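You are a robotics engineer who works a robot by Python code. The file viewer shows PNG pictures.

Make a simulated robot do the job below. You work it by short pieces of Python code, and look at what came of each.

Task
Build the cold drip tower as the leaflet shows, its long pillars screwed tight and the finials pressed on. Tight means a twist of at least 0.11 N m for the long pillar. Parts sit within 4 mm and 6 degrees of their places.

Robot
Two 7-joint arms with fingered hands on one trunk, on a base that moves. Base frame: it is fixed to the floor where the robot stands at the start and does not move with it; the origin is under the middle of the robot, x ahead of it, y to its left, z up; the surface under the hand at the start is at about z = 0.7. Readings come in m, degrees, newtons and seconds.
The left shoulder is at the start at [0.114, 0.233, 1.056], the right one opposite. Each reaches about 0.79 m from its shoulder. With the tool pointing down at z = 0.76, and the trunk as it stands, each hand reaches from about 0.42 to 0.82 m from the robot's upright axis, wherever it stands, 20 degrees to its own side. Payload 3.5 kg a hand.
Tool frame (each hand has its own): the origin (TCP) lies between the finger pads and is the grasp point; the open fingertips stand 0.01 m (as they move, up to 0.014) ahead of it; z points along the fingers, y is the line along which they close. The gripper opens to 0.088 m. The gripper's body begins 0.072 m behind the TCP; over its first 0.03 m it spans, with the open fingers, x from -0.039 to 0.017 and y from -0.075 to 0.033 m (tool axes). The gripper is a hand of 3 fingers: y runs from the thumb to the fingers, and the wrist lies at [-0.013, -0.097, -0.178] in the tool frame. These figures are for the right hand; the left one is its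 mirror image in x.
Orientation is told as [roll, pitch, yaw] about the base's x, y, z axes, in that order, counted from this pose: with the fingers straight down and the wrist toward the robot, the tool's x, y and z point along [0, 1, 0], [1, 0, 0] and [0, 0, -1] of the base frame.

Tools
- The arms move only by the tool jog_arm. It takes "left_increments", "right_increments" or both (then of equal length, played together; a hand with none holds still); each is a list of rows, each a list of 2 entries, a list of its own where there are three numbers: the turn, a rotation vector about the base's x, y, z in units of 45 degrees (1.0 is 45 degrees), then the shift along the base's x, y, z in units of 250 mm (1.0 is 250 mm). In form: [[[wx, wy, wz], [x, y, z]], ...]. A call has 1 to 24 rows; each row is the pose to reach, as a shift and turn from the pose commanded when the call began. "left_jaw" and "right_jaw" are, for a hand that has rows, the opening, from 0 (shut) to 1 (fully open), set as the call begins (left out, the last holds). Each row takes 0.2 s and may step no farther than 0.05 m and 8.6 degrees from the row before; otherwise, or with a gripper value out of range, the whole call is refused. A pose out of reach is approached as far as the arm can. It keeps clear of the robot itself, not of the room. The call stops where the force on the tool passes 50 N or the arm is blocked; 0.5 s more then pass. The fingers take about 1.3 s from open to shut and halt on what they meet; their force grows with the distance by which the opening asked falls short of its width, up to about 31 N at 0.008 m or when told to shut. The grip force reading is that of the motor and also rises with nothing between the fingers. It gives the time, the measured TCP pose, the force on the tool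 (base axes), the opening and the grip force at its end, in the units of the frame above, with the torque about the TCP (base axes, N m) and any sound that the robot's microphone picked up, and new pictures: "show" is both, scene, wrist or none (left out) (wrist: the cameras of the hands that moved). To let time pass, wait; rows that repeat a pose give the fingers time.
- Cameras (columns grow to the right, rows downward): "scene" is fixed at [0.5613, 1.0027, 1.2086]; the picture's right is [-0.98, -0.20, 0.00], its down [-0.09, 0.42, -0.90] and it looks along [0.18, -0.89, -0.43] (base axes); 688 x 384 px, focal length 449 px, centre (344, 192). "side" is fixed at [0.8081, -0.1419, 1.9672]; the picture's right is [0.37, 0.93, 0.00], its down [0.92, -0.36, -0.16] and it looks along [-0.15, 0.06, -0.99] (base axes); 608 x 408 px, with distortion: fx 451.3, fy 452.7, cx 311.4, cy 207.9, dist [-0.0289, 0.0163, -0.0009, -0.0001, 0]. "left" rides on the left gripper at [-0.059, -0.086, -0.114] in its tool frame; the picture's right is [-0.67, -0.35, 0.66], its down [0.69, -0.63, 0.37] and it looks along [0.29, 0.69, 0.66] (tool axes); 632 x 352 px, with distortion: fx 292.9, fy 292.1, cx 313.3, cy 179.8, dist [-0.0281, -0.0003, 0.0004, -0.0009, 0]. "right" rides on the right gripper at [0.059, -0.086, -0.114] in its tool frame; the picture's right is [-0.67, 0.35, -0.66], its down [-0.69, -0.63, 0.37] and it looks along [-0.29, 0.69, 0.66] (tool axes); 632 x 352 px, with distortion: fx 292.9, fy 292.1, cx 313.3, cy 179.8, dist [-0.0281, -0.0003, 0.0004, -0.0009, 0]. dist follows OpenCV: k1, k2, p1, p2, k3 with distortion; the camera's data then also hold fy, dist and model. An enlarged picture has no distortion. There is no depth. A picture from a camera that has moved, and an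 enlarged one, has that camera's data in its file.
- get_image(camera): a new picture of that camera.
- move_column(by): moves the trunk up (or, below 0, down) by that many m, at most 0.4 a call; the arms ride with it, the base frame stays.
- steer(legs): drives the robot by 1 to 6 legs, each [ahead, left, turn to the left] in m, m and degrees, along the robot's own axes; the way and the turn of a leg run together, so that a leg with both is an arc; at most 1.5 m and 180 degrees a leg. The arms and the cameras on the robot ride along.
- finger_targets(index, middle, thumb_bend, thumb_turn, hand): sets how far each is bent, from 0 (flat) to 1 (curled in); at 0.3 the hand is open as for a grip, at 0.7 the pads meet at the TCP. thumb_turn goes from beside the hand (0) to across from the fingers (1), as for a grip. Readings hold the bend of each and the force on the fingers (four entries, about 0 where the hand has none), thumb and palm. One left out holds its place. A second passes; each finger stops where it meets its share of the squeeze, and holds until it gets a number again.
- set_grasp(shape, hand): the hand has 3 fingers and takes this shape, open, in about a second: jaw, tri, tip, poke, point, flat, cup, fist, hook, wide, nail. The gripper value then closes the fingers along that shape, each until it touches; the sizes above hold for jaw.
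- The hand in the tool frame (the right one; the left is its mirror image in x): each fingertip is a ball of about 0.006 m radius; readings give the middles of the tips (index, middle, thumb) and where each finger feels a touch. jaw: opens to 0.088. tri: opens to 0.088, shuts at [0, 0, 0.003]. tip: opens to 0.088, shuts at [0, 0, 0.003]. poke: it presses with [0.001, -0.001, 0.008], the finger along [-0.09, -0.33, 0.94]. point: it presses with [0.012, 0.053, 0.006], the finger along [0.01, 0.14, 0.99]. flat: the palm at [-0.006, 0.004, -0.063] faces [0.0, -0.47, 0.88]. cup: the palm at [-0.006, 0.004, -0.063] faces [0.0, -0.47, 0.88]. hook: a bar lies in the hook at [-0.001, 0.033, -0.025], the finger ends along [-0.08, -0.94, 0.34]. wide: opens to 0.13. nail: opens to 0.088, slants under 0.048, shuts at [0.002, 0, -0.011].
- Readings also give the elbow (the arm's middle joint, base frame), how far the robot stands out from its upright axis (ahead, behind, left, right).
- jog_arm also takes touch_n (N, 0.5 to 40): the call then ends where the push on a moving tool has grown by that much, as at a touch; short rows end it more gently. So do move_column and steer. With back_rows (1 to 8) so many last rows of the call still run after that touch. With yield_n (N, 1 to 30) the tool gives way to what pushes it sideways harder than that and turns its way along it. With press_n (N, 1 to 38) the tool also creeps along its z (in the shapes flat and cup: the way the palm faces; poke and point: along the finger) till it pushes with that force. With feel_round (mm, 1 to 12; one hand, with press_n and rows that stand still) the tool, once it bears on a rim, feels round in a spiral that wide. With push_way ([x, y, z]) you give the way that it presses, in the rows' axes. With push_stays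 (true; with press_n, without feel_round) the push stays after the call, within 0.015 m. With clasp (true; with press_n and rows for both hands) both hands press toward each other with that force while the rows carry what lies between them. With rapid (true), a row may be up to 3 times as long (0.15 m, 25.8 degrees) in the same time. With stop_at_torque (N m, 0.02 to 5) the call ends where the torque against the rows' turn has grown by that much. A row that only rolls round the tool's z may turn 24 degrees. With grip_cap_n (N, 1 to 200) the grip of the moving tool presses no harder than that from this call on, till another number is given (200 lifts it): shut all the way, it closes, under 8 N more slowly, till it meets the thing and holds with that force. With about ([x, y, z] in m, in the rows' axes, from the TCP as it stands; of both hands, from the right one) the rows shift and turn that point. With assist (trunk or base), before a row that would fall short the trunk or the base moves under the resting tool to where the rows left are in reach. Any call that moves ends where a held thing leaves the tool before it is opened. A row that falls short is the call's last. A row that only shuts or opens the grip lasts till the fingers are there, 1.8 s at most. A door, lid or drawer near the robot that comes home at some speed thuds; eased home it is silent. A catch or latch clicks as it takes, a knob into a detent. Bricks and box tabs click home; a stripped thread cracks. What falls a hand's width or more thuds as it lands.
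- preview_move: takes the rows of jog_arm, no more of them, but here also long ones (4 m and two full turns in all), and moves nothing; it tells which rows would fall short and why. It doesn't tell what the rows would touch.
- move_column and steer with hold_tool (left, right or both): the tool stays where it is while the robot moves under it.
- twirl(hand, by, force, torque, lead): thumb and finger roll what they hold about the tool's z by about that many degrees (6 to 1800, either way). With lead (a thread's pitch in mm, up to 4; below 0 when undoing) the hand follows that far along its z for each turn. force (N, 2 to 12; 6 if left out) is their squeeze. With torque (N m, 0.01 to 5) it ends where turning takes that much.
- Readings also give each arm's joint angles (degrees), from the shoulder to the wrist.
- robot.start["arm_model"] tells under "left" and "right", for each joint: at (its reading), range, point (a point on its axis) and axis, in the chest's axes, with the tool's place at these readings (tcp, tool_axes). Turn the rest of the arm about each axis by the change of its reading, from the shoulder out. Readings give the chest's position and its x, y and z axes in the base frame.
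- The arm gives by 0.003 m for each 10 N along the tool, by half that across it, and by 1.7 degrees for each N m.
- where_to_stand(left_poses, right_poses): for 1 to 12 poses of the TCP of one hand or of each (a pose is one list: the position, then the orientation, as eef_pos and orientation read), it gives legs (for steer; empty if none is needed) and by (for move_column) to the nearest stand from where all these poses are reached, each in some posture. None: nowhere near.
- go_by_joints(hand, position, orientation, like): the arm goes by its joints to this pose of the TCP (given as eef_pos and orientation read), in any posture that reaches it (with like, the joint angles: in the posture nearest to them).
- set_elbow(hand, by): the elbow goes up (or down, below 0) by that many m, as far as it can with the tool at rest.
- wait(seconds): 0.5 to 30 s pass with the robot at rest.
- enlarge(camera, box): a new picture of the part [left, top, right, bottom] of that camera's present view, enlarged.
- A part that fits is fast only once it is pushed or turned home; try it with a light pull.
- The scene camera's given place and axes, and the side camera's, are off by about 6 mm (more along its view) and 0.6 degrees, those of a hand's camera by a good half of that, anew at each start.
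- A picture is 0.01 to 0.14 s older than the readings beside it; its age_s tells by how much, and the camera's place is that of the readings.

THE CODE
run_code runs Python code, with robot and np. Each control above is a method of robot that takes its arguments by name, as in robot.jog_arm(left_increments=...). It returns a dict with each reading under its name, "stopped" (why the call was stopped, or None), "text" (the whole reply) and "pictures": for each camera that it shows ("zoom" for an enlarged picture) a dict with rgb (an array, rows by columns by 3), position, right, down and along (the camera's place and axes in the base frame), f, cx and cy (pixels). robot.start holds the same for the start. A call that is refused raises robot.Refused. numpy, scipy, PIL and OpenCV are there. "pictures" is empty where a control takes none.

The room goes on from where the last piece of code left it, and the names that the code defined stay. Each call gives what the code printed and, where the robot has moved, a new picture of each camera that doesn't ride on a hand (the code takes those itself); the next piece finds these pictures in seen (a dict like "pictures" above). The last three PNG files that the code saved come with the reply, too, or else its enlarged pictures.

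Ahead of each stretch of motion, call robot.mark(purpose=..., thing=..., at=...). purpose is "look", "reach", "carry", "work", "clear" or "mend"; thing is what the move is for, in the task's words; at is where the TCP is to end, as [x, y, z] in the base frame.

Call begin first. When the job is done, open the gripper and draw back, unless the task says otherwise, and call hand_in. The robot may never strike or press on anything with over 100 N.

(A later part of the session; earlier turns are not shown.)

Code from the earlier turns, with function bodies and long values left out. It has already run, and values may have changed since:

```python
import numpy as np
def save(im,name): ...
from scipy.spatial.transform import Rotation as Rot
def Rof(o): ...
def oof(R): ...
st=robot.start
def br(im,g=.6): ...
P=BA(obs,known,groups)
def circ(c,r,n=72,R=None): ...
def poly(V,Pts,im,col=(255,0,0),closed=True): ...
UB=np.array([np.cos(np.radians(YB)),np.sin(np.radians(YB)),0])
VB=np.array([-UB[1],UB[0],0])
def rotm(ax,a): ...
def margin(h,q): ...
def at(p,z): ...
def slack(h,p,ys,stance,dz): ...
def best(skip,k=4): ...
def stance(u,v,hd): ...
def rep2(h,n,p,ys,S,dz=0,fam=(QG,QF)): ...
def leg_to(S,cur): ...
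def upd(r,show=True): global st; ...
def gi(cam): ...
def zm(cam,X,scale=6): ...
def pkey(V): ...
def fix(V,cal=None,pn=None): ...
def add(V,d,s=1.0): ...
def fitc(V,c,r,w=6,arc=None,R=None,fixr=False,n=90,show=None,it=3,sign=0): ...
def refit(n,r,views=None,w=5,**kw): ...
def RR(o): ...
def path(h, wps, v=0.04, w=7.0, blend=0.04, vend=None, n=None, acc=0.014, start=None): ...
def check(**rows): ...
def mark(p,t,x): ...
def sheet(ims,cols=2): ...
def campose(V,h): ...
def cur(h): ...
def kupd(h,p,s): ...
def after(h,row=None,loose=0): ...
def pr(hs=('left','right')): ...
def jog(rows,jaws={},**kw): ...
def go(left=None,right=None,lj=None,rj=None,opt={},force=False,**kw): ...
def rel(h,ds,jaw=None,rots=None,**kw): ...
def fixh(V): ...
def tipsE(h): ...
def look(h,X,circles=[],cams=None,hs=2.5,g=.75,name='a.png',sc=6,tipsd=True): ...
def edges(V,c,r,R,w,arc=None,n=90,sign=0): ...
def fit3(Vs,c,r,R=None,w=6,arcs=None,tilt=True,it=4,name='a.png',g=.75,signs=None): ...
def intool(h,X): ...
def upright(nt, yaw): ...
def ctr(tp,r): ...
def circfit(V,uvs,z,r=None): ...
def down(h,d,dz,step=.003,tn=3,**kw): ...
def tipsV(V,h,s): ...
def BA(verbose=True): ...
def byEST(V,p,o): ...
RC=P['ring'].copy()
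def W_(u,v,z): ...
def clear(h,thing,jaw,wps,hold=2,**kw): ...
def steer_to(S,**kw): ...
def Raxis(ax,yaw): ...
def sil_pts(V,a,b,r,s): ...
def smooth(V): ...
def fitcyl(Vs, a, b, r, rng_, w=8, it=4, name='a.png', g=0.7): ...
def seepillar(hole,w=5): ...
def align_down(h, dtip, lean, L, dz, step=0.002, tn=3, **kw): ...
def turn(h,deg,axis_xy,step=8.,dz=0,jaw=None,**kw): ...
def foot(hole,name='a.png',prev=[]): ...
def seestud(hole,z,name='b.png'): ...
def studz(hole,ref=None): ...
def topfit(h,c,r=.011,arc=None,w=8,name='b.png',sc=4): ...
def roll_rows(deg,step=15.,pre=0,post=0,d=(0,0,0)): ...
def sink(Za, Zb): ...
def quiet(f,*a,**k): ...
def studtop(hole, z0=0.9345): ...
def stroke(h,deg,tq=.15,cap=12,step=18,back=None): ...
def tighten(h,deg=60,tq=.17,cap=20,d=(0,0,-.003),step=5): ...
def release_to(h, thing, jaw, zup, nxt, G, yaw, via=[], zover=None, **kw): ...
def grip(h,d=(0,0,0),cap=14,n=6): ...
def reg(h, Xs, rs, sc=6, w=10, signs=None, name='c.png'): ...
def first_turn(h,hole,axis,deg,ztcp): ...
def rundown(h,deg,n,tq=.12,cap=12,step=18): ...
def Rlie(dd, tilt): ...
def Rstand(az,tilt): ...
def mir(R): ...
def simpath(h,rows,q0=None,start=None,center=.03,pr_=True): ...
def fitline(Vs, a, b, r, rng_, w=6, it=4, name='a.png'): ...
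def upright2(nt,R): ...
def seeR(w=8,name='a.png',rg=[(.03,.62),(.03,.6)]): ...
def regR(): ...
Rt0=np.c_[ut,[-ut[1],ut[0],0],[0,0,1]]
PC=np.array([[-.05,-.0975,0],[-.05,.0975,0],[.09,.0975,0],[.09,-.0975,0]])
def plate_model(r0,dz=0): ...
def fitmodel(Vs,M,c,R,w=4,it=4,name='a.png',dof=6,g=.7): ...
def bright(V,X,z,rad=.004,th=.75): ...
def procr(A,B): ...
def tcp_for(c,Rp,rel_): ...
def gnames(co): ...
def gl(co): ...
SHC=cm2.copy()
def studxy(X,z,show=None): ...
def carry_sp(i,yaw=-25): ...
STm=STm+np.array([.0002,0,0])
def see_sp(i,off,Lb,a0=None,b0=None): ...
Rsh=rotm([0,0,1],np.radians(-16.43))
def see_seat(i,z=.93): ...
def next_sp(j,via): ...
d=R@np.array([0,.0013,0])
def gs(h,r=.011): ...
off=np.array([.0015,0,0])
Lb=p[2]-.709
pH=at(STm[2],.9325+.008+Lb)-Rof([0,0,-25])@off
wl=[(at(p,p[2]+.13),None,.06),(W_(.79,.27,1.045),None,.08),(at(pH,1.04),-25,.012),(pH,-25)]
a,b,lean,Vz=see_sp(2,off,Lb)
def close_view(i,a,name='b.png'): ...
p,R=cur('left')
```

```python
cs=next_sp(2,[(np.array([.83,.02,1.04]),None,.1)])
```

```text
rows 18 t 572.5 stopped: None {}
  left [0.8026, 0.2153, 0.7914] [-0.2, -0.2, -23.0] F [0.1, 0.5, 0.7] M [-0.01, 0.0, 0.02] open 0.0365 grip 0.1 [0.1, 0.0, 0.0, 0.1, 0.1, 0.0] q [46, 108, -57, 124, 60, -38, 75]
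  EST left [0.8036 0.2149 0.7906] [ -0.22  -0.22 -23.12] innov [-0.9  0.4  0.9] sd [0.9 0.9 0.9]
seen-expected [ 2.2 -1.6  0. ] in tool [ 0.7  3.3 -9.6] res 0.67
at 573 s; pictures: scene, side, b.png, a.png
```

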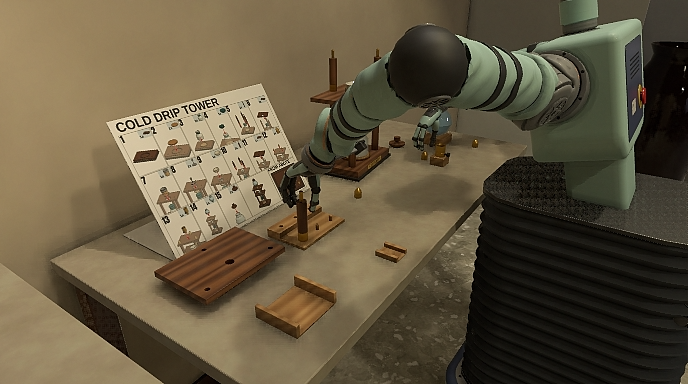

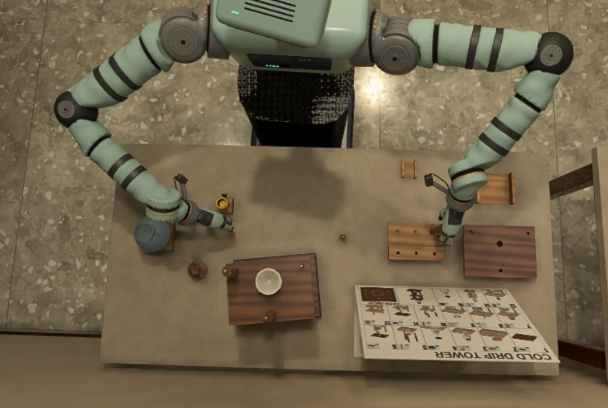

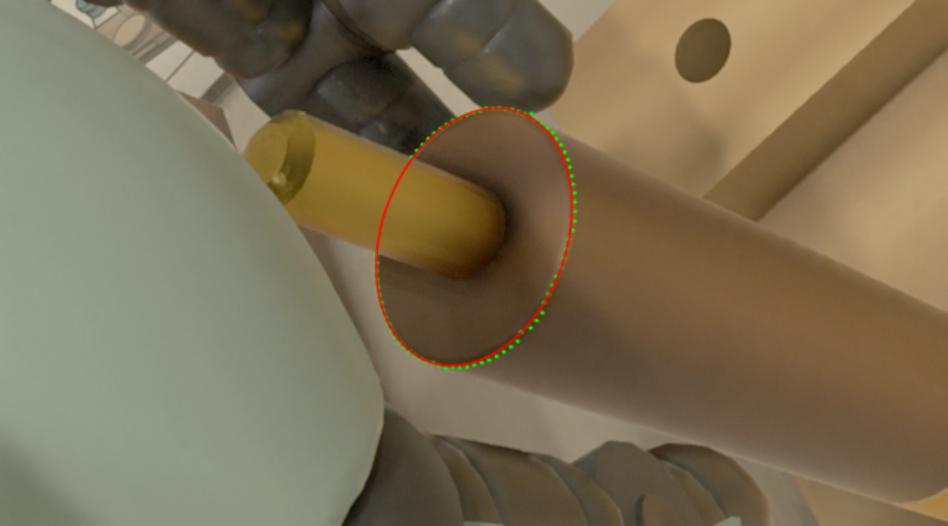

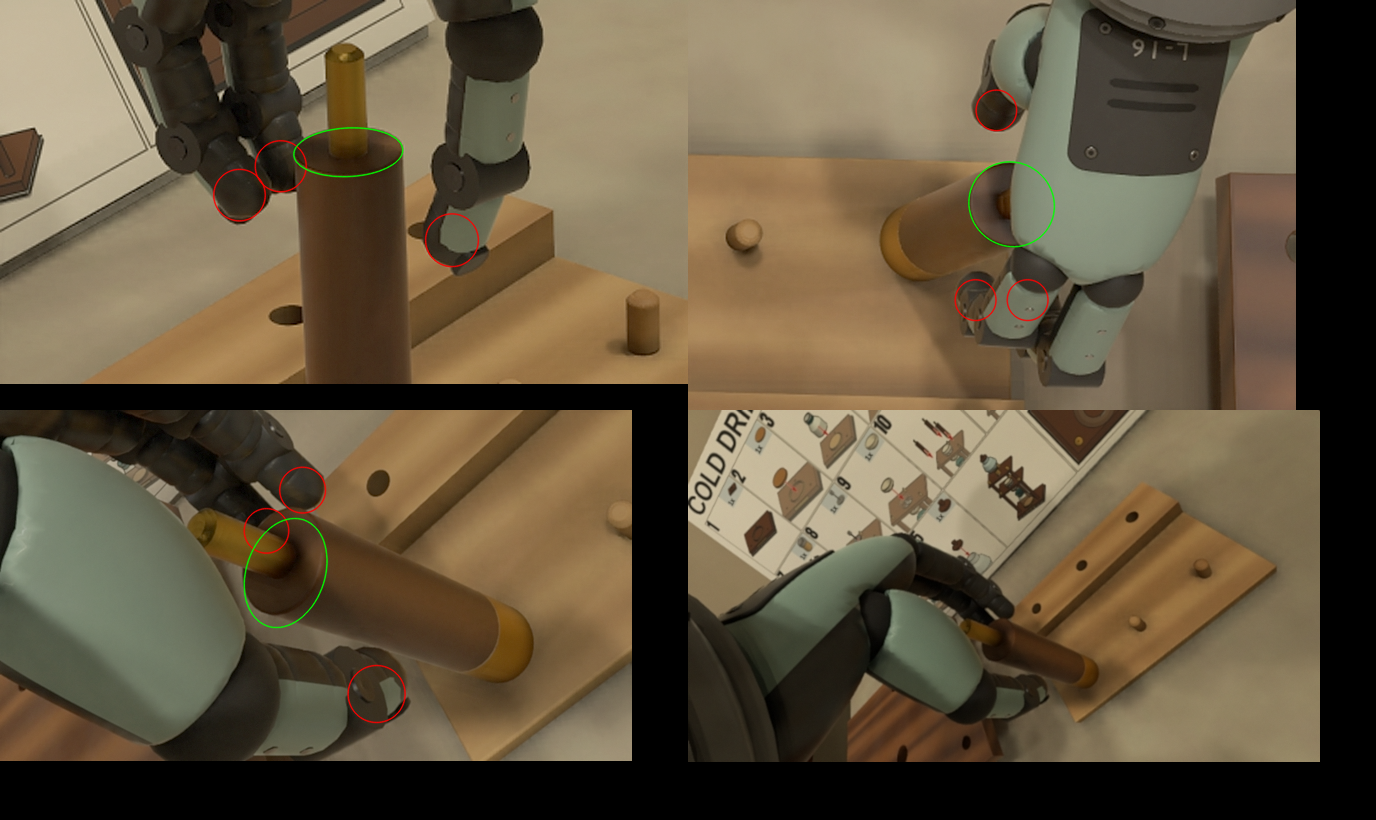

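```python
p,R=cur('left'); d=R@np.array([.0002,.0027,0]); d[2]=-.0005
rel('left',[d]*7,jaw=.125,grip_cap_n=11); gs('left')
ff=st['left_finger forces']; bd=st['left_bend']; assert min(ff[0],ff[1])>1.2 and ff[4]>4 and abs(bd[0]-bd[1])<.021
p,R=cur('left'); off=np.array([.0015,0,0]); Lb=p[2]-.709; pH=at(STm[1],.9325+.008+Lb)-Rof([0,0,-25])@off
wl=[(at(p,p[2]+.13),None,.06),(at(pH+VB*.11,1.04),None,.06),(at(pH,1.04),-25,.012),(pH,-25)]
mark('carry','short pillar',at(pH,.917+Lb))
go(left=wl,opt={'v':.038,'acc':.009}); gs('left')
a,b,lean,Vz=see_sp(1,off,Lb); close_view(1,a)
```

```text
t 574.4 stopped: None {'left_mean force': [-0.28, -0.07, 0.06], 'left_touch': [[-0.0038, 0.0106, 0.0031], [0.0073, 0.0124, 0.0031], [-0.0001, -0.0087, 0.0023]], 'right_mean force': [-0.01, 0.02, 0.07]}
  left [0.8054, 0.2146, 0.789] [-0.2, -0.2, -23.0] F [0.0, 0.0, 1.1] M [0.0, -0.01, 0.01] open 0.0191 grip 10.1 [4.1, 2.7, 0.1, 0.0, 6.6, 0.0] q [46, 108, -57, 123, 60, -39, 74]
  EST left [0.8059 0.2142 0.7899] [ -0.22  -0.21 -23.15] innov [-0.6  0.4 -0.3] sd [0.7 0.7 0.7]
   574.4 [[-0.0055, 0.0139, 0.0032], [0.0104, 0.015, 0.0032], [-0.0001, -0.0126, 0.0019]] [4.1, 2.7, 0.1, 0.0, 6.6, 0.0] [0.64, 0.62, 0.62, 1.0] 0.0191 10.1 [ 3.3  1.9 14.9]
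rows 20 t 579.3 stopped: None {'left_touch': [[-0.0027, 0.0102, 0.0034], [0.0073, 0.0114, 0.0033], [0.0014, -0.0078, 0.0017]]}
  left [0.7669, -0.1571, 1.0218] [0.1, 0.1, -24.7] F [0.3, 0.3, -0.4] M [0.01, 0.01, -0.03] open 0.0178 grip 11.0 [5.4, 4.9, 0.0, 0.0, 8.6, 0.1] q [108, 46, -60, 95, 103, -114, 107]
  EST left [ 0.7671 -0.1583  1.0212] [  0.04   0.11 -24.72] innov [ 0.4 -0.1 -0.4] sd [0.8 0.8 0.8]
   579.3 [[-0.0049, 0.0133, 0.0033], [0.0092, 0.0149, 0.0029], [-0.0001, -0.012, 0.0015]] [5.4, 4.9, 0.0, 0.0, 8.6, 0.1] [0.64, 0.62, 0.63, 1.0] 0.0178 11.0 [ 3.5  1.8 14.3]
axis [ 0.7662 -0.1552  0.9403] [ 0.7693 -0.1564  1.0092] res 0.5
foot-stud [-1.2  1.6  7.8] lean [ 0.045 -0.016  0.999]
at 579 s; pictures: scene, side, a.png, b.png
```

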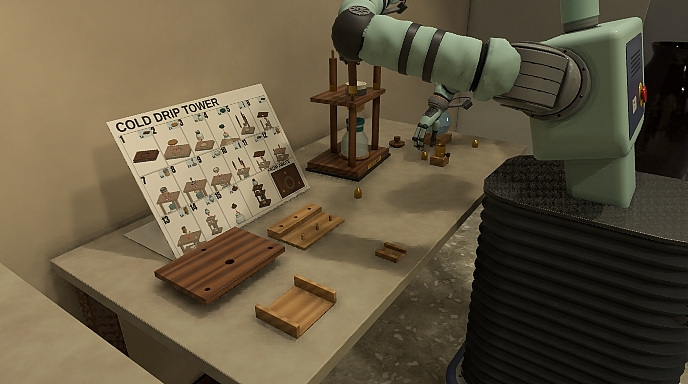

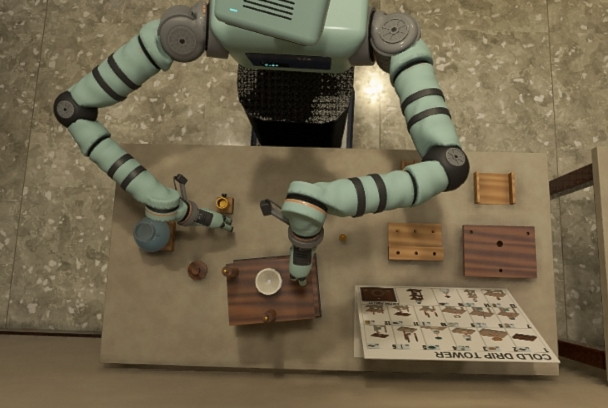

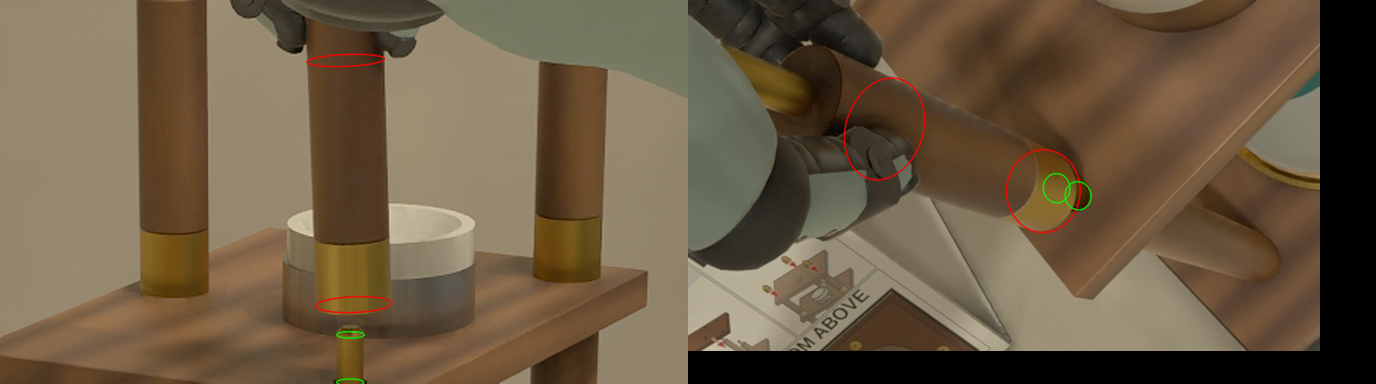

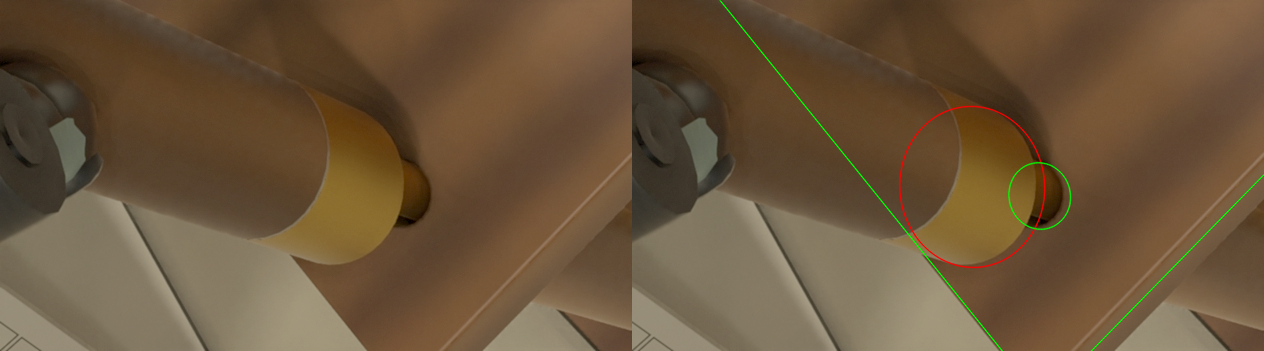

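```python
p,R=cur('left'); mark('carry','short pillar',at(p+[-.002,-.001,0],.917+Lb))
align_down('left',(.0011,-.0021),lean,Lb,.025,step=.0025,tn=3); gs('left')
see_seat(1)
# top plate, while it is in plain view
MT=plate_model(.0085); tc=np.mean([P['tc%d'%i] for i in (1,2,3,4)],0)
Vs=[fix(zm('scene',tc,3.6)),fix(zm('side',tc,5))]
ct0,Rt=fitmodel(Vs,MT,P['t0'],Rt0,name='b.png')
V=fix(zm('scene',ct0,16)); V2=fix(zm('side',ct0,20)); im=br(V['rgb'],.45); im2=br(V2['rgb'],.5)
print(fitc(V,ct0,.0085,w=5)[:2],fitc(V2,ct0,.0085,w=5)[:2])
poly(V2,circ(ct0-[0,0,.012],.0085),im2); save(sheet([im,im2]),'c.png')
```

```text
t 582.3 stopped: stopped in row 11 (left hand): the force on the tool changed by as much as was asked; the commanded pose now lies on the row's line, as far along as the tool got {'left_touch': [[-0.0039, 0.01, 0.0031], [0.0082, 0.0118, 0.0032], [0.0001, -0.0094, 0.0028]], 'stopped in row 11 (left hand)': "the force on the tool changed by as much as was asked; the commanded pose now lies on the row's line, as far along as the tool got"}
  left [0.7659, -0.1578, 0.9989] [0.7, -2.5, -24.7] F [0.3, 0.0, -0.3] M [0.02, 0.04, 0.04] open 0.016 grip 11.1 [5.6, 4.6, 0.0, 0.0, 8.5, 0.0] q [105, 47, -62, 99, 98, -112, 109]
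  EST left [ 0.765  -0.1588  0.9994] [  0.58  -2.54 -24.76] innov [0.8 0.5 3.2] sd [0.8 0.8 1.1]
   582.3 [[-0.0049, 0.0133, 0.0033], [0.0092, 0.0149, 0.0029], [0.0002, -0.0125, 0.002]] [5.6, 4.6, 0.0, 0.0, 8.5, 0.0] [0.64, 0.62, 0.64, 1.0] 0.016 11.1 [ 3.6  1.6 14.5]
pose [0.9019 0.3644 0.7379] rpy [  0.04   0.05 -22.86] res 0.25
(array([0.90175704, 0.36473074, 0.73788741]), np.float64(0.008582746483304761)) (array([0.9020039 , 0.36441931, 0.73788741]), np.float64(0.008805364236496969))
at 582 s; pictures: scene, side, a.png, b.png, c.png
```

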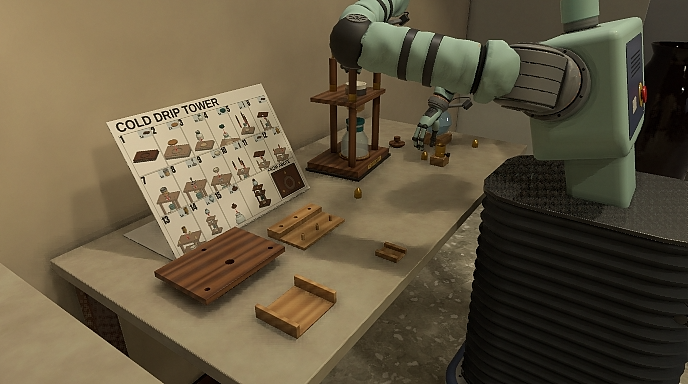

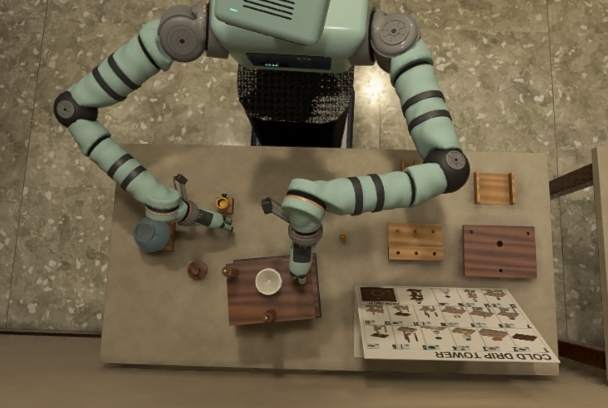

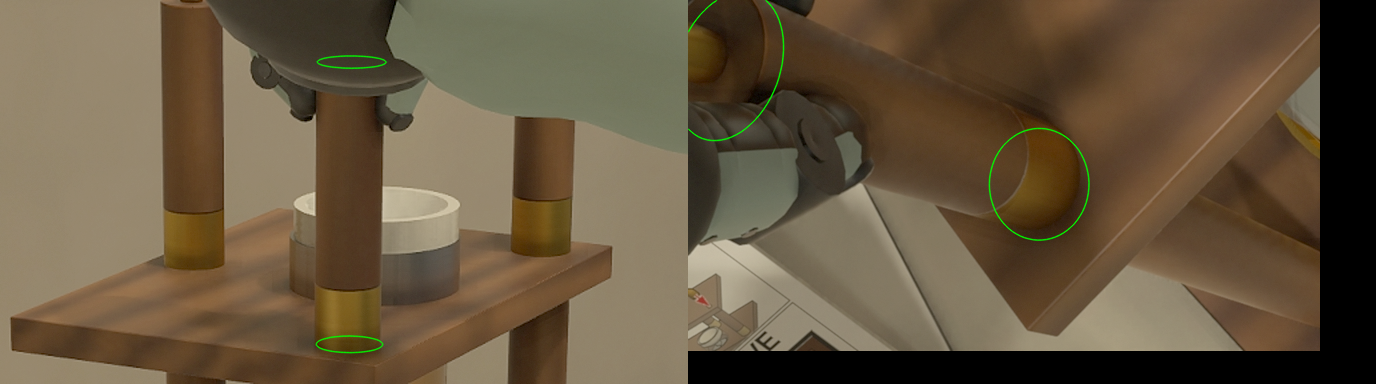

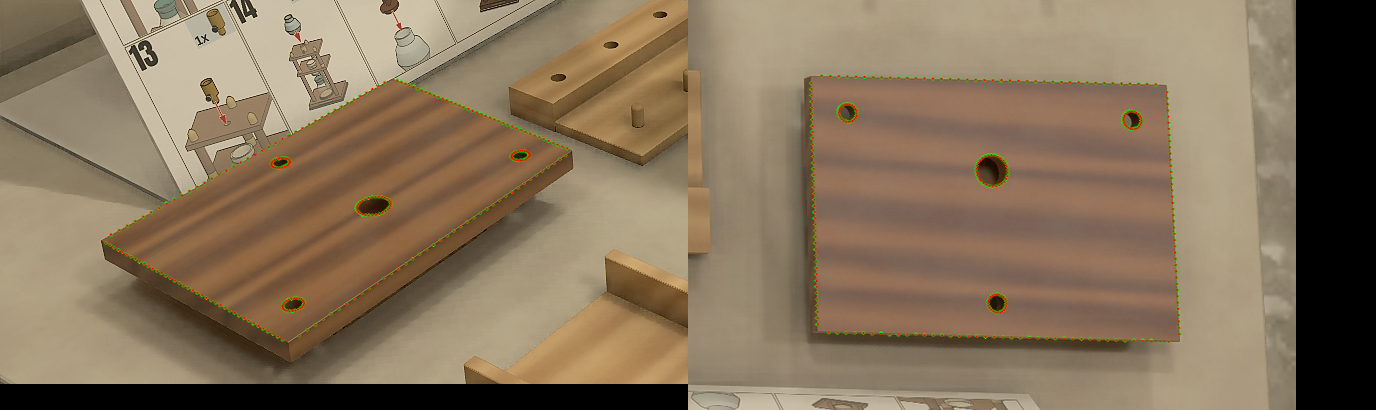

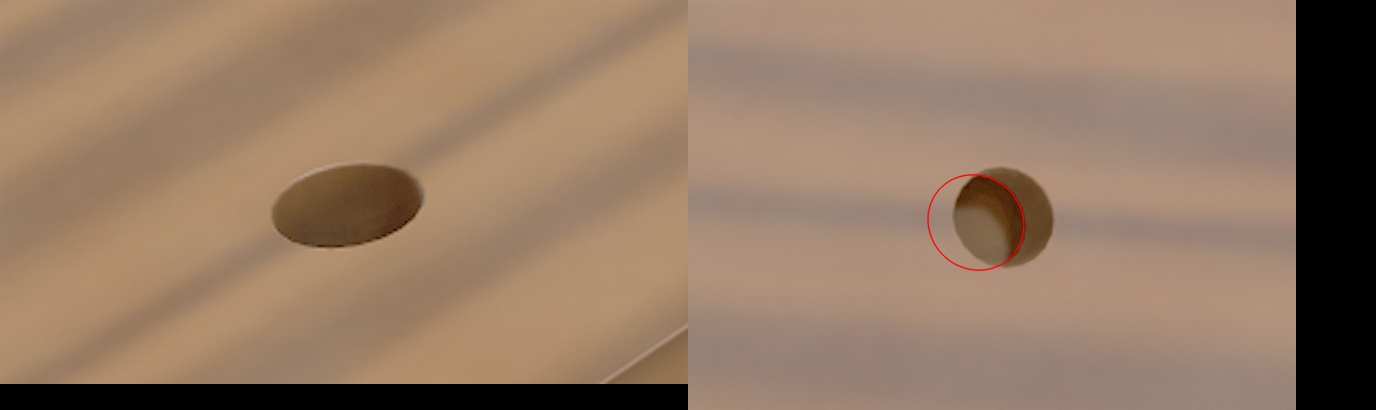

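```python
p,R=cur('left'); up=at(p,1.055)
mark('clear','short pillar',up)
rows=[[[0,0,0],[0,0,0]]]*3+path('left',[(up,None)],v=.03,acc=.02,vend=.03)
quiet(jog,{'left':rows},{'left':.42})
YT_=-22.86; ut=Rt[:,0].copy(); ut[2]=0; Gt=at(ct0+ut*(.001+.0488),.735)
mark('reach','top plate',Gt)
go(left=[(W_(.74,.36,1.03),None,.1),(at(Gt,.83),YT_,.05),(at(Gt,.753),YT_)],lj=.97,opt={'v':.045}); print(st['left_fingertips'])
tp=tipsE('left'); print((np.array(tp)-ct0)@Rt*1e3)
Vs=look('left',at(ct0,.745),circles=[(ct0,.00865)],sc=14,hs=4)
```

```text
rows 19 t 589.9 stopped: None {}
  left [0.9464, 0.3446, 0.7534] [0.0, 0.0, -22.6] F [-0.4, -0.1, -1.1] M [0.01, 0.01, 0.02] open 0.0821 grip 0.2 [0.0, 0.1, 0.0, 0.0, 0.0, 0.0] q [41, 90, -49, 72, 115, -35, -1]
  EST left [0.9476 0.3445 0.7528] [-1.000e-01 -1.000e-02 -2.274e+01] innov [-0.3 -0.9 -0.3] sd [0.9 0.9 0.9]
[[-0.0051, 0.0491, 0.0037], [0.0093, 0.0483, 0.002], [0.0002, -0.0492, 0.0011]]
[[98.92794647 -5.61847818 11.28791946]
 [98.09728292  8.78416278 12.95042701]
 [ 0.61482637 -0.50923337 13.77106918]]
at 590 s; pictures: scene, side, a.png
```

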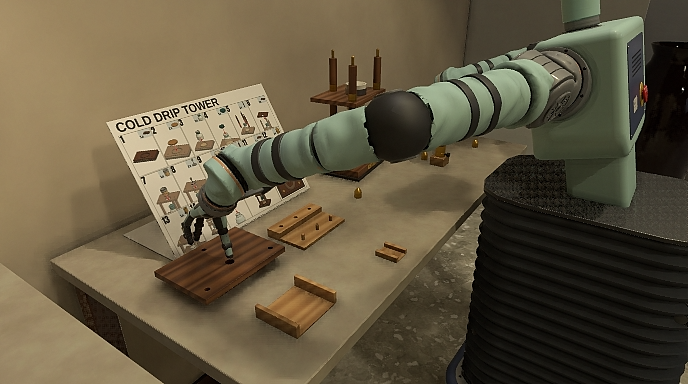

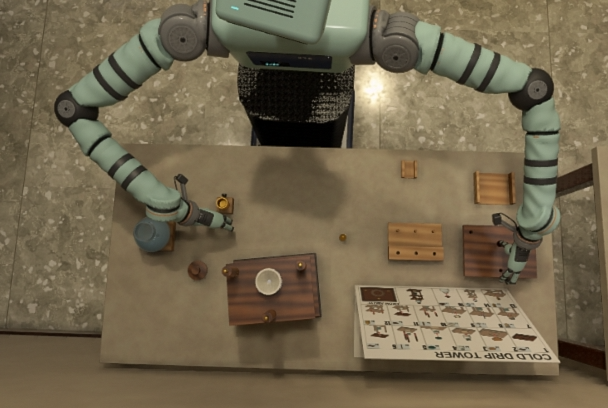

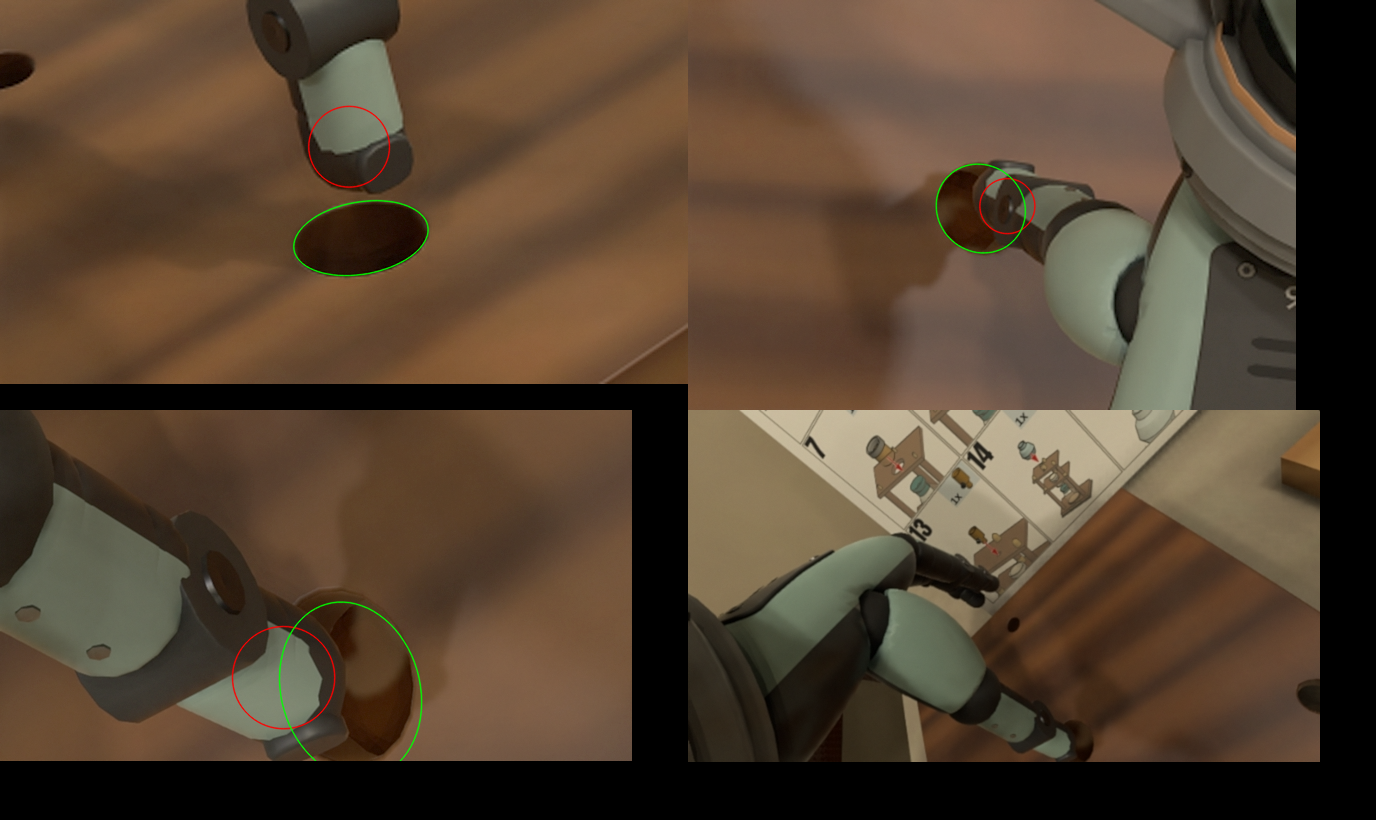

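```python
p,R=cur('left'); d=Rt@np.array([.0005,.0005,0]); mark('reach','top plate',at(p+d,.7338))
down('left',d[:2],.019,step=.0027,tn=3); gs('left')
tp=tipsE('left'); print((np.array(tp)-ct0)@Rt*1e3)
Vs=look('left',at(ct0+ut*.045,.738),circles=[(ct0,.00865)],sc=6,hs=1.5)
```

```text
t 591.9 stopped: None {'left_touch': [[-0.0044, 0.0414, -0.0029], None, None]}
  left [0.9493, 0.3454, 0.7348] [-0.1, -0.1, -22.8] F [0.7, -1.0, 0.3] M [-0.02, -0.04, 0.02] open 0.0822 grip 0.2 [0.5, 0.0, 0.1, 0.1, 0.1, 0.0] q [40, 87, -49, 70, 114, -33, -4]
  EST left [0.9487 0.3447 0.734 ] [ -0.08  -0.07 -22.91] innov [ 1.  -0.1  0.5] sd [0.7 0.7 0.7]
   591.9 [[-0.0051, 0.0491, 0.0037], [0.0093, 0.0483, 0.002], [0.0002, -0.0492, 0.0011]] [0.5, 0.0, 0.1, 0.1, 0.1, 0.0] [0.31, 0.31, 0.34, 0.98] 0.0822 0.2 [-0.6  0.  49.3]
[[99.83054682 -5.13381027 -7.42869713]
 [99.04063023  9.27061847 -5.76182455]
 [ 1.53019473  0.2657329  -5.05683833]]
at 592 s; pictures: scene, side, a.png
```

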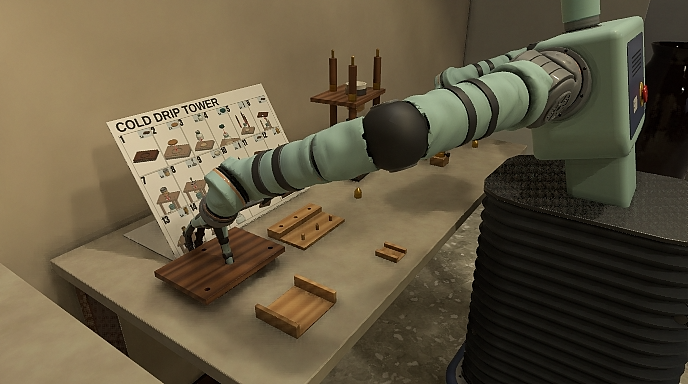

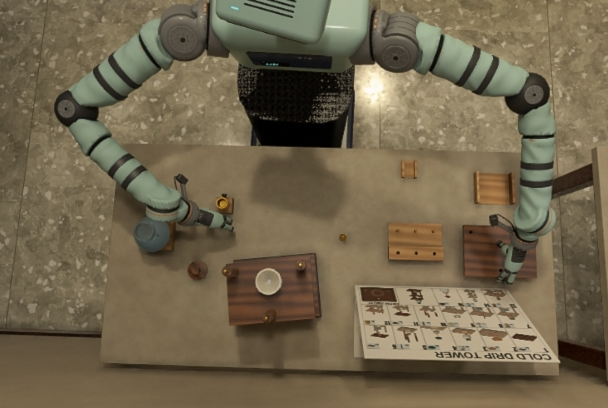

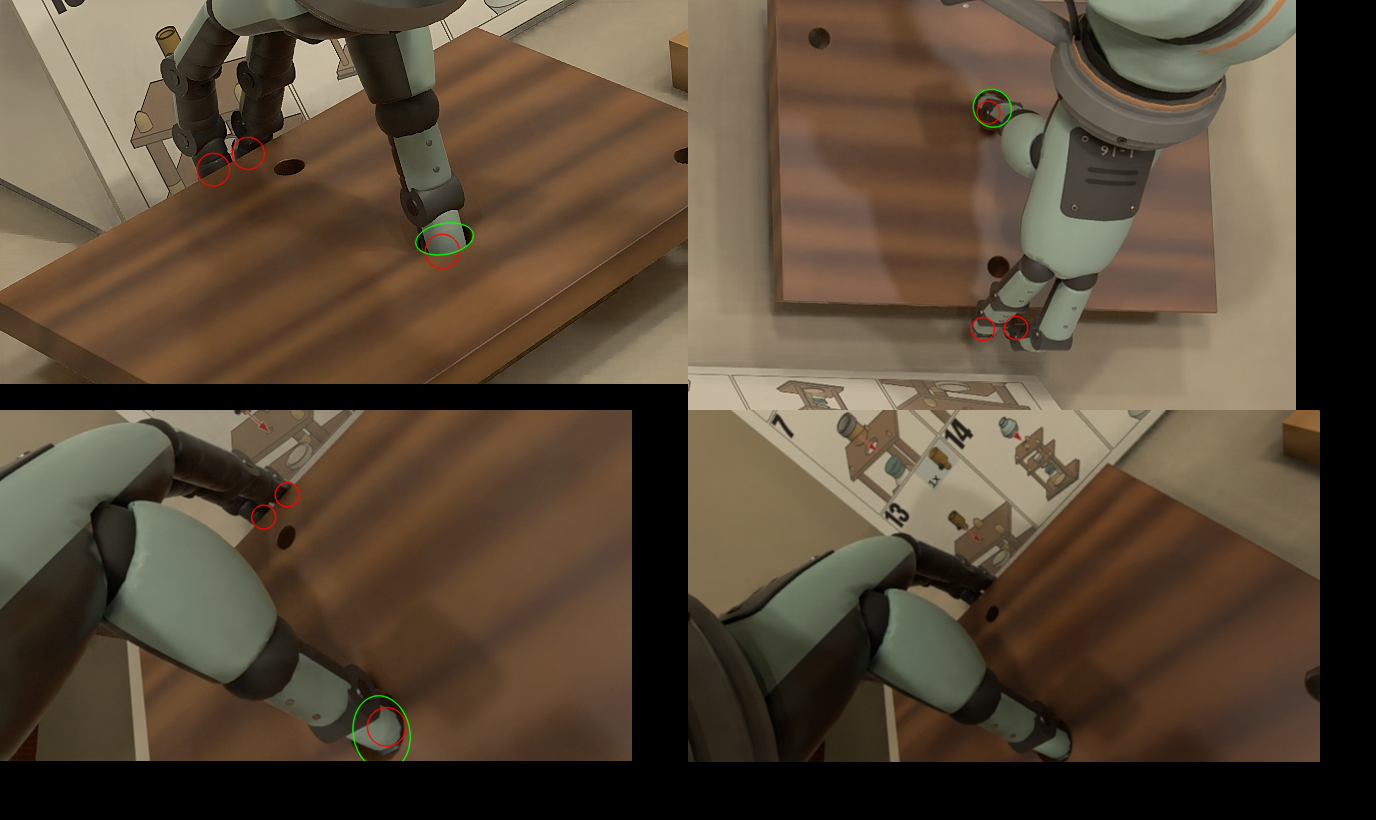

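```python
p,R=cur('left')
grip('left',(0,0,-.0015),cap=16,n=7); gs('left'); print(st.get('left_touch'))
def plate_inhand(c,Rp,name='b.png'):
    p,R=cur('left'); Vh=fix(fixh(gi('left'))); c_,R_=fitmodel([Vh],MT,c,Rp,name=name,w=5,it=5)
    q=(R.T@(c_-p),R.T@R_); print('  in hand t',st['time'],(q[0]*1e3).round(2),'rear edge z',((q[0]+q[1]@[.09,0,0])*1e3).round(2),'right edge z',((q[0]+q[1]@[.05,-.0975,0])*1e3).round(2)); return q
q0=plate_inhand(ct0,Rt)
p,R=cur('left'); mark('carry','top plate',at(RC+UB*.049,1.017))
go(left=[(at(p,p[2]+.015),None)],opt={'v':.01,'acc':.004}); gs('left'); print(st.get('left_touch'))
p,R=cur('left'); q1=plate_inhand(p+R@q0[0],R@q0[1])
Vs=[fix(zm('scene',tc+[0,0,.015],3.6)),fix(zm('side',tc+[0,0,.015],5))]
ct1,Rt1=fitmodel(Vs,MT,ct0+[0,0,.015],Rt,name='a.png',w=6)
```

```text
t 593.3 stopped: None {'left_mean force': [0.38, 0.38, 2.1], 'left_touch': [[-0.0056, 0.0419, -0.0024], [0.0089, 0.0412, 0.0034], [0.0005, -0.0398, -0.0039]], 'right_mean force': [0.24, 0.08, 0.09]}
  left [0.9488, 0.3451, 0.7346] [0.0, -0.4, -22.8] F [0.1, 0.9, 3.2] M [-0.08, -0.07, 0.02] open 0.0784 grip 16.3 [14.0, 5.3, 0.0, 0.1, 18.0, 0.0] q [40, 87, -49, 70, 114, -33, -4]
  EST left [0.9488 0.3447 0.7328] [ -0.07  -0.41 -22.88] innov [ 0.3 -0.1  0.9] sd [0.6 0.6 0.6]
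  tips [[-0.0051, 0.0474, 0.0028], [0.0098, 0.0456, 0.003], [-0.0009, -0.0434, 0.0022]]
   593.3 [[-0.0051, 0.0474, 0.0028], [0.0098, 0.0456, 0.003], [-0.0009, -0.0434, 0.0022]] [14.0, 5.3, 0.0, 0.1, 18.0, 0.0] [0.32, 0.34, 0.39, 0.98] 0.0784 16.3 [-3.   2.  45.4]
[[-0.0056, 0.0419, -0.0024], [0.0089, 0.0412, 0.0034], [0.0005, -0.0398, -0.0039]]
pose [0.9041 0.3635 0.7389] rpy [  0.06   0.64 -22.73] res 0.21
  in hand t 593.3 [ -0.09 -48.39  -6.46] rear edge z [ 0.14 41.6  -4.81] right edge z [-97.47   1.85  -5.32]
rows 5 t 594.8 stopped: None {'left_touch': [[-0.005, 0.0419, 0.0037], [0.0089, 0.0419, 0.0026], [-0.0001, -0.0401, -0.0011]]}
  left [0.9479, 0.3474, 0.7472] [0.0, -0.3, -22.8] F [0.2, -0.4, -2.4] M [-0.03, -0.04, -0.02] open 0.0784 grip 16.0 [11.0, 5.6, 0.1, 0.0, 16.3, 0.1] q [40, 89, -49, 72, 115, -34, -2]
  EST left [0.9487 0.3452 0.7475] [-2.000e-02 -1.900e-01 -2.289e+01] innov [-0.3  2.  -1.1] sd [0.6 0.6 0.6]
   594.8 [[-0.0046, 0.0454, 0.0041], [0.0086, 0.045, 0.0035], [0.0003, -0.0437, 0.0039]] [11.0, 5.6, 0.1, 0.0, 16.3, 0.1] [0.33, 0.34, 0.39, 0.98] 0.0784 16.0 [ 0.7  1.  44.7]
[[-0.005, 0.0419, 0.0037], [0.0089, 0.0419, 0.0026], [-0.0001, -0.0401, -0.0011]]
pose [0.9044 0.3645 0.7535] rpy [ -0.7    1.43 -22.81] res 0.25
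  in hand t 594.8 [  0.5  -48.34  -6.17] rear edge z [ 0.63 41.62 -3.64] right edge z [-96.92   1.81  -5.91]
pose [0.9021 0.364  0.7535] rpy [ 2.490e+00  1.000e-02 -2.269e+01] res 0.5
at 595 s; pictures: scene, side, b.png, a.png
```

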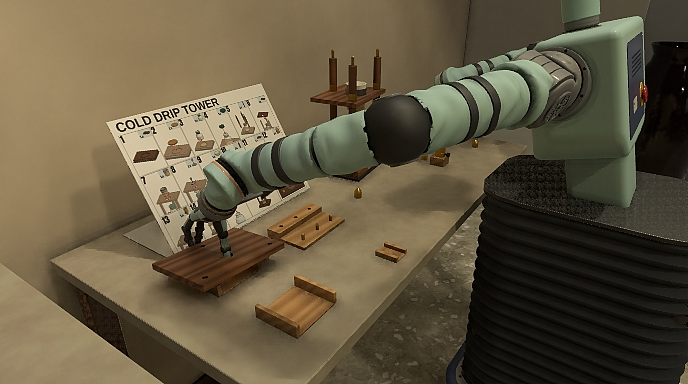

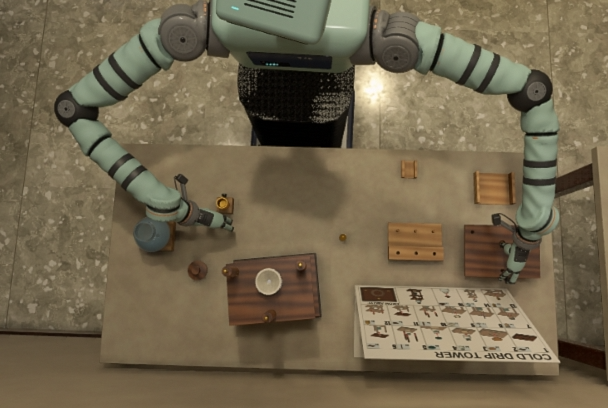

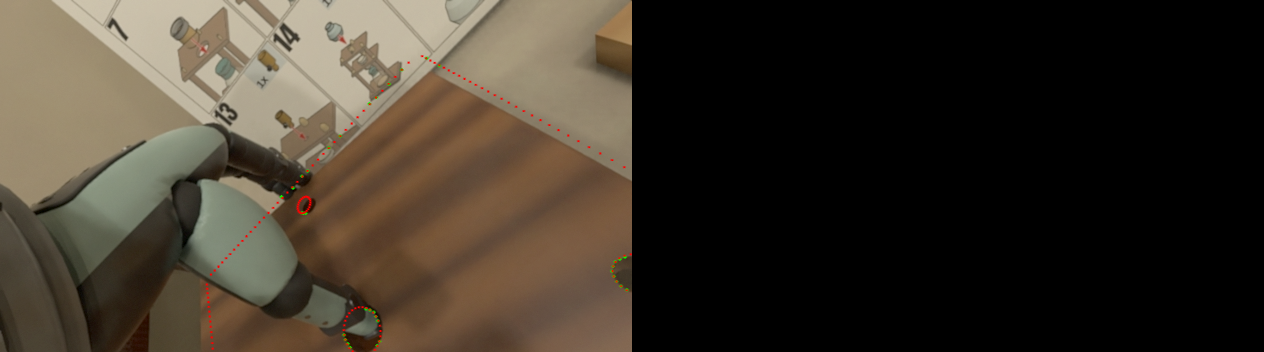

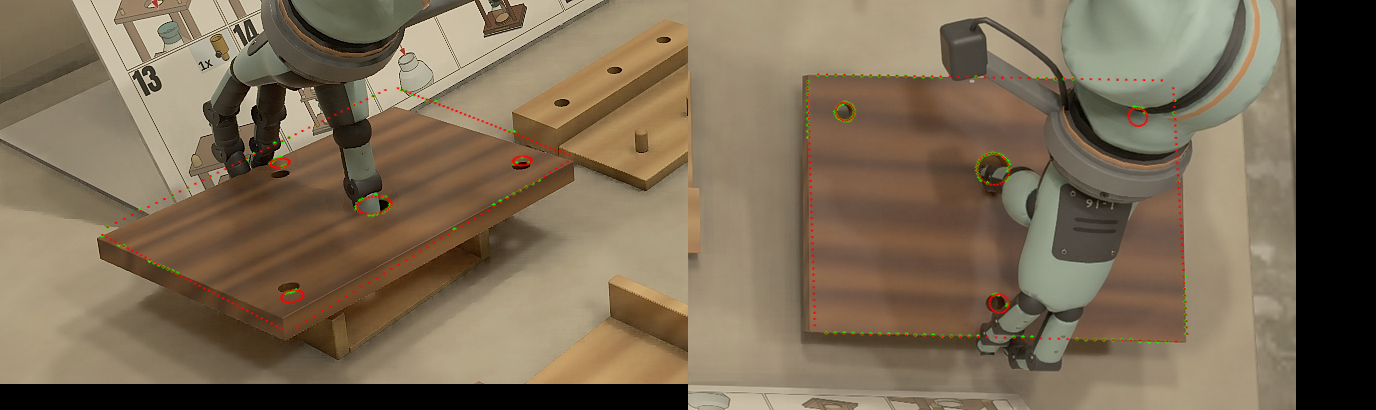

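```python
Rg=Rt@Rot.from_euler('xyz',[2,4,0],degrees=True).as_matrix()
ct1,Rt1=fitmodel(Vs,MT,ct0+[0,0,.0145],Rg,name='a.png',w=8,it=6)
p,R=cur('left'); print('in hand',(R.T@(ct1-p)*1e3).round(1),(R.T@(ct1+Rt1@[.09,0,0]-p)*1e3).round(1))
q1=plate_inhand(ct1,Rt1)
ims=[br(zm('scene',ct1+ut*.09,14)['rgb'],.6),br(zm('scene',ct1,14)['rgb'],.6),br(zm('left',ct1+ut*.09,5)['rgb'],.6),br(zm('left',ct1,4)['rgb'],.6)]
save(sheet(ims),'c.png')
```

```text
pose [0.9025 0.3647 0.7524] rpy [  5.24   4.41 -22.57] res 0.26
in hand [ -0.  -50.1  -5.1] [ 0.4 39.6  2.2]
pose [0.9042 0.3632 0.7541] rpy [  5.4    4.82 -22.5 ] res 0.24
  in hand t 594.8 [ -0.76 -47.97  -6.75] rear edge z [-0.15 41.68  1.1 ] right edge z [-97.49   1.69   6.8 ]
at 595 s; pictures: a.png, b.png, c.png
```

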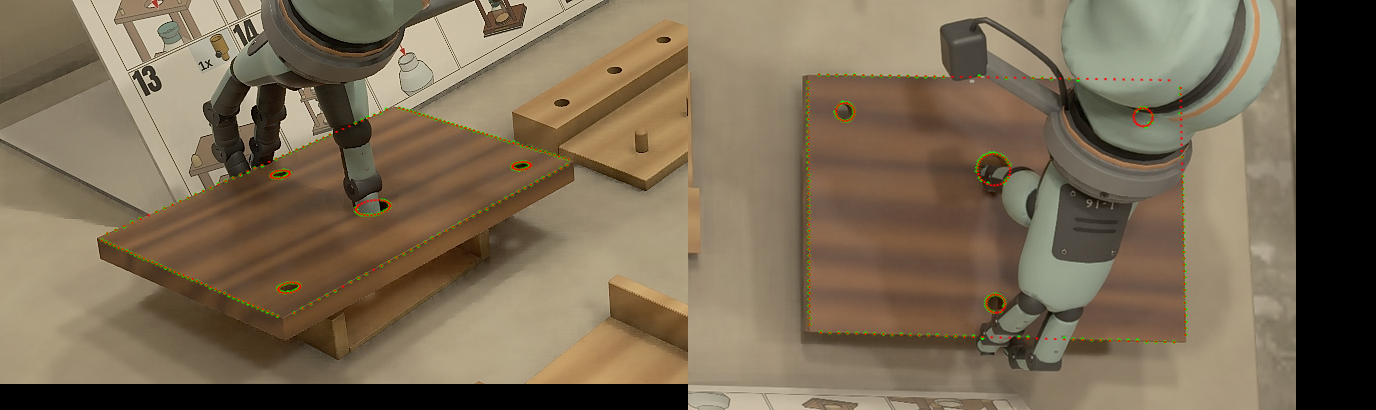

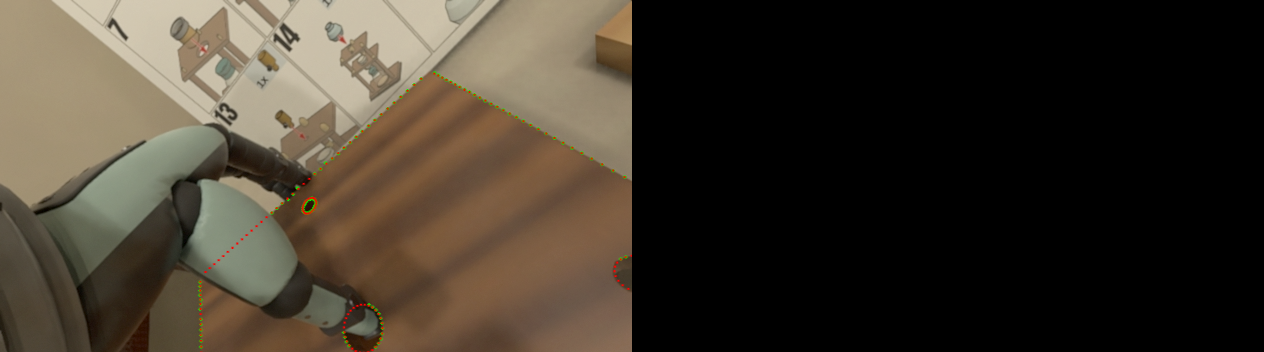

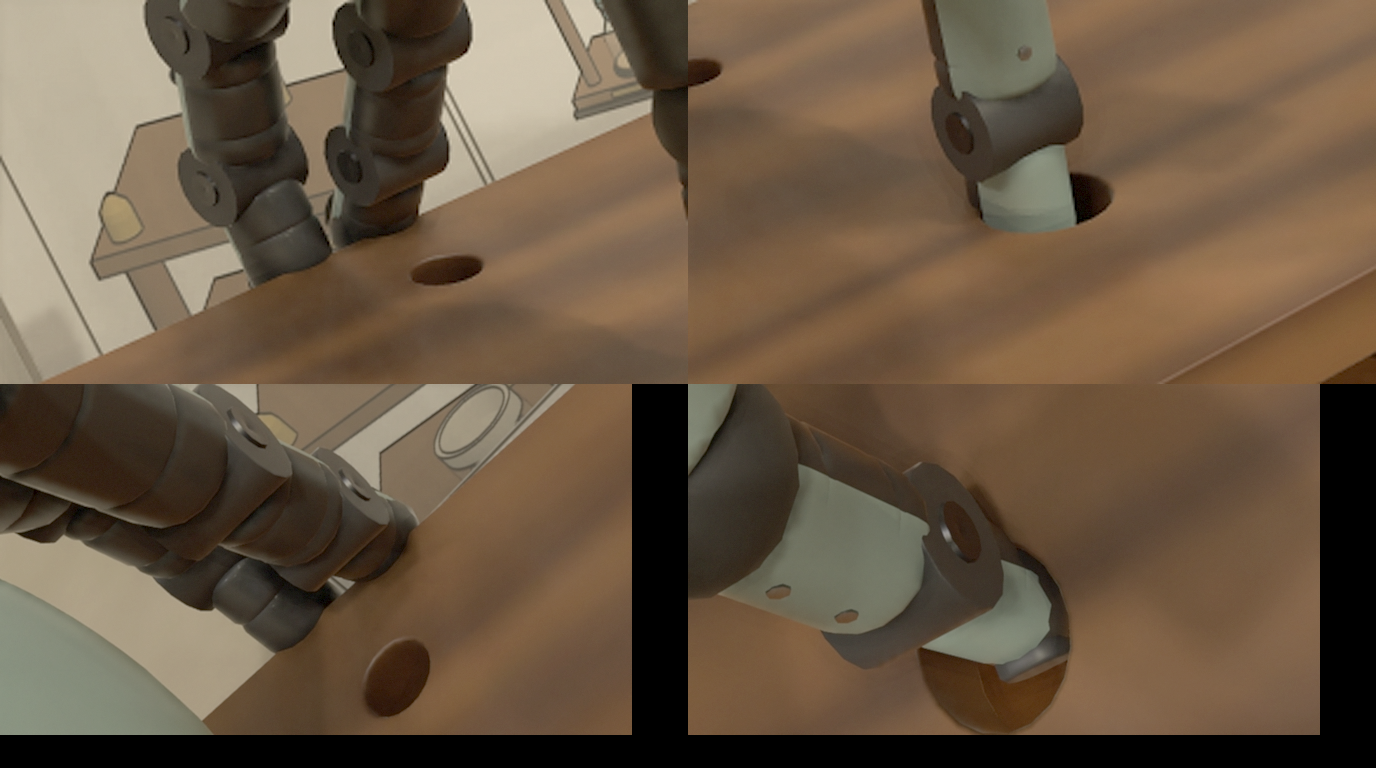

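```python
p,R=cur('left'); relp=(R.T@(ct1-p),R.T@Rt1)
pL,RL=tcp_for(at(ct0,.7379-.0005),rotm([0,0,1],np.radians(-22.7)),relp); print(pL,oof(RL))
mark('mend','top plate',pL)
rows=path('left',[(pL+[0,0,.007],RL,.002),(pL,RL)],v=.005,w=2.5,acc=.003); print(len(rows)); assert check(left=rows)
jog({'left':rows},touch_n=5); gs('left'); print(st.get('left_touch'))
Vs=[fix(zm('scene',tc,3.6)),fix(zm('side',tc,5))]
ct2,Rt2=fitmodel(Vs,MT,ct0,Rt,name='a.png',w=6,it=5)
```

```text
[0.94824273 0.34470439 0.73639733] [ -5.25848032  -4.60324603 -22.59566757]
6
t 596.2 stopped: stopped in row 5 (left hand): the force on the tool changed by as much as was asked; the commanded pose now lies on the row's line, as far along as the tool got {'stopped in row 5 (left hand)': "the force on the tool changed by as much as was asked; the commanded pose now lies on the row's line, as far along as the tool got"}
  left [0.9481, 0.3471, 0.7468] [-3.7, -3.0, -22.7] F [0.4, -0.1, -0.1] M [0.04, 0.05, 0.02] open 0.0245 grip 16.1 [0.1, 0.1, 0.0, 0.0, 0.0, 0.0] q [36, 88, -44, 70, 123, -33, -11]
  EST left [0.9481 0.3454 0.7466] [ -3.72  -3.12 -22.81] innov [-0.3  1.4 10.3] sd [0.8 0.8 1.1]
   596.2 [[-0.0047, 0.0122, 0.0014], [0.0088, 0.0176, 0.002], [-0.0013, -0.0038, -0.0035]] [0.1, 0.1, 0.0, 0.0, 0.0, 0.0] [0.68, 0.6, 0.86, 1.0] 0.0245 16.1 [ 5.6  6.  12. ]
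None
pose [0.8995 0.3646 0.7375] rpy [ -0.03  -0.37 -21.33] res 0.27
at 597 s; pictures: scene, side, a.png
```

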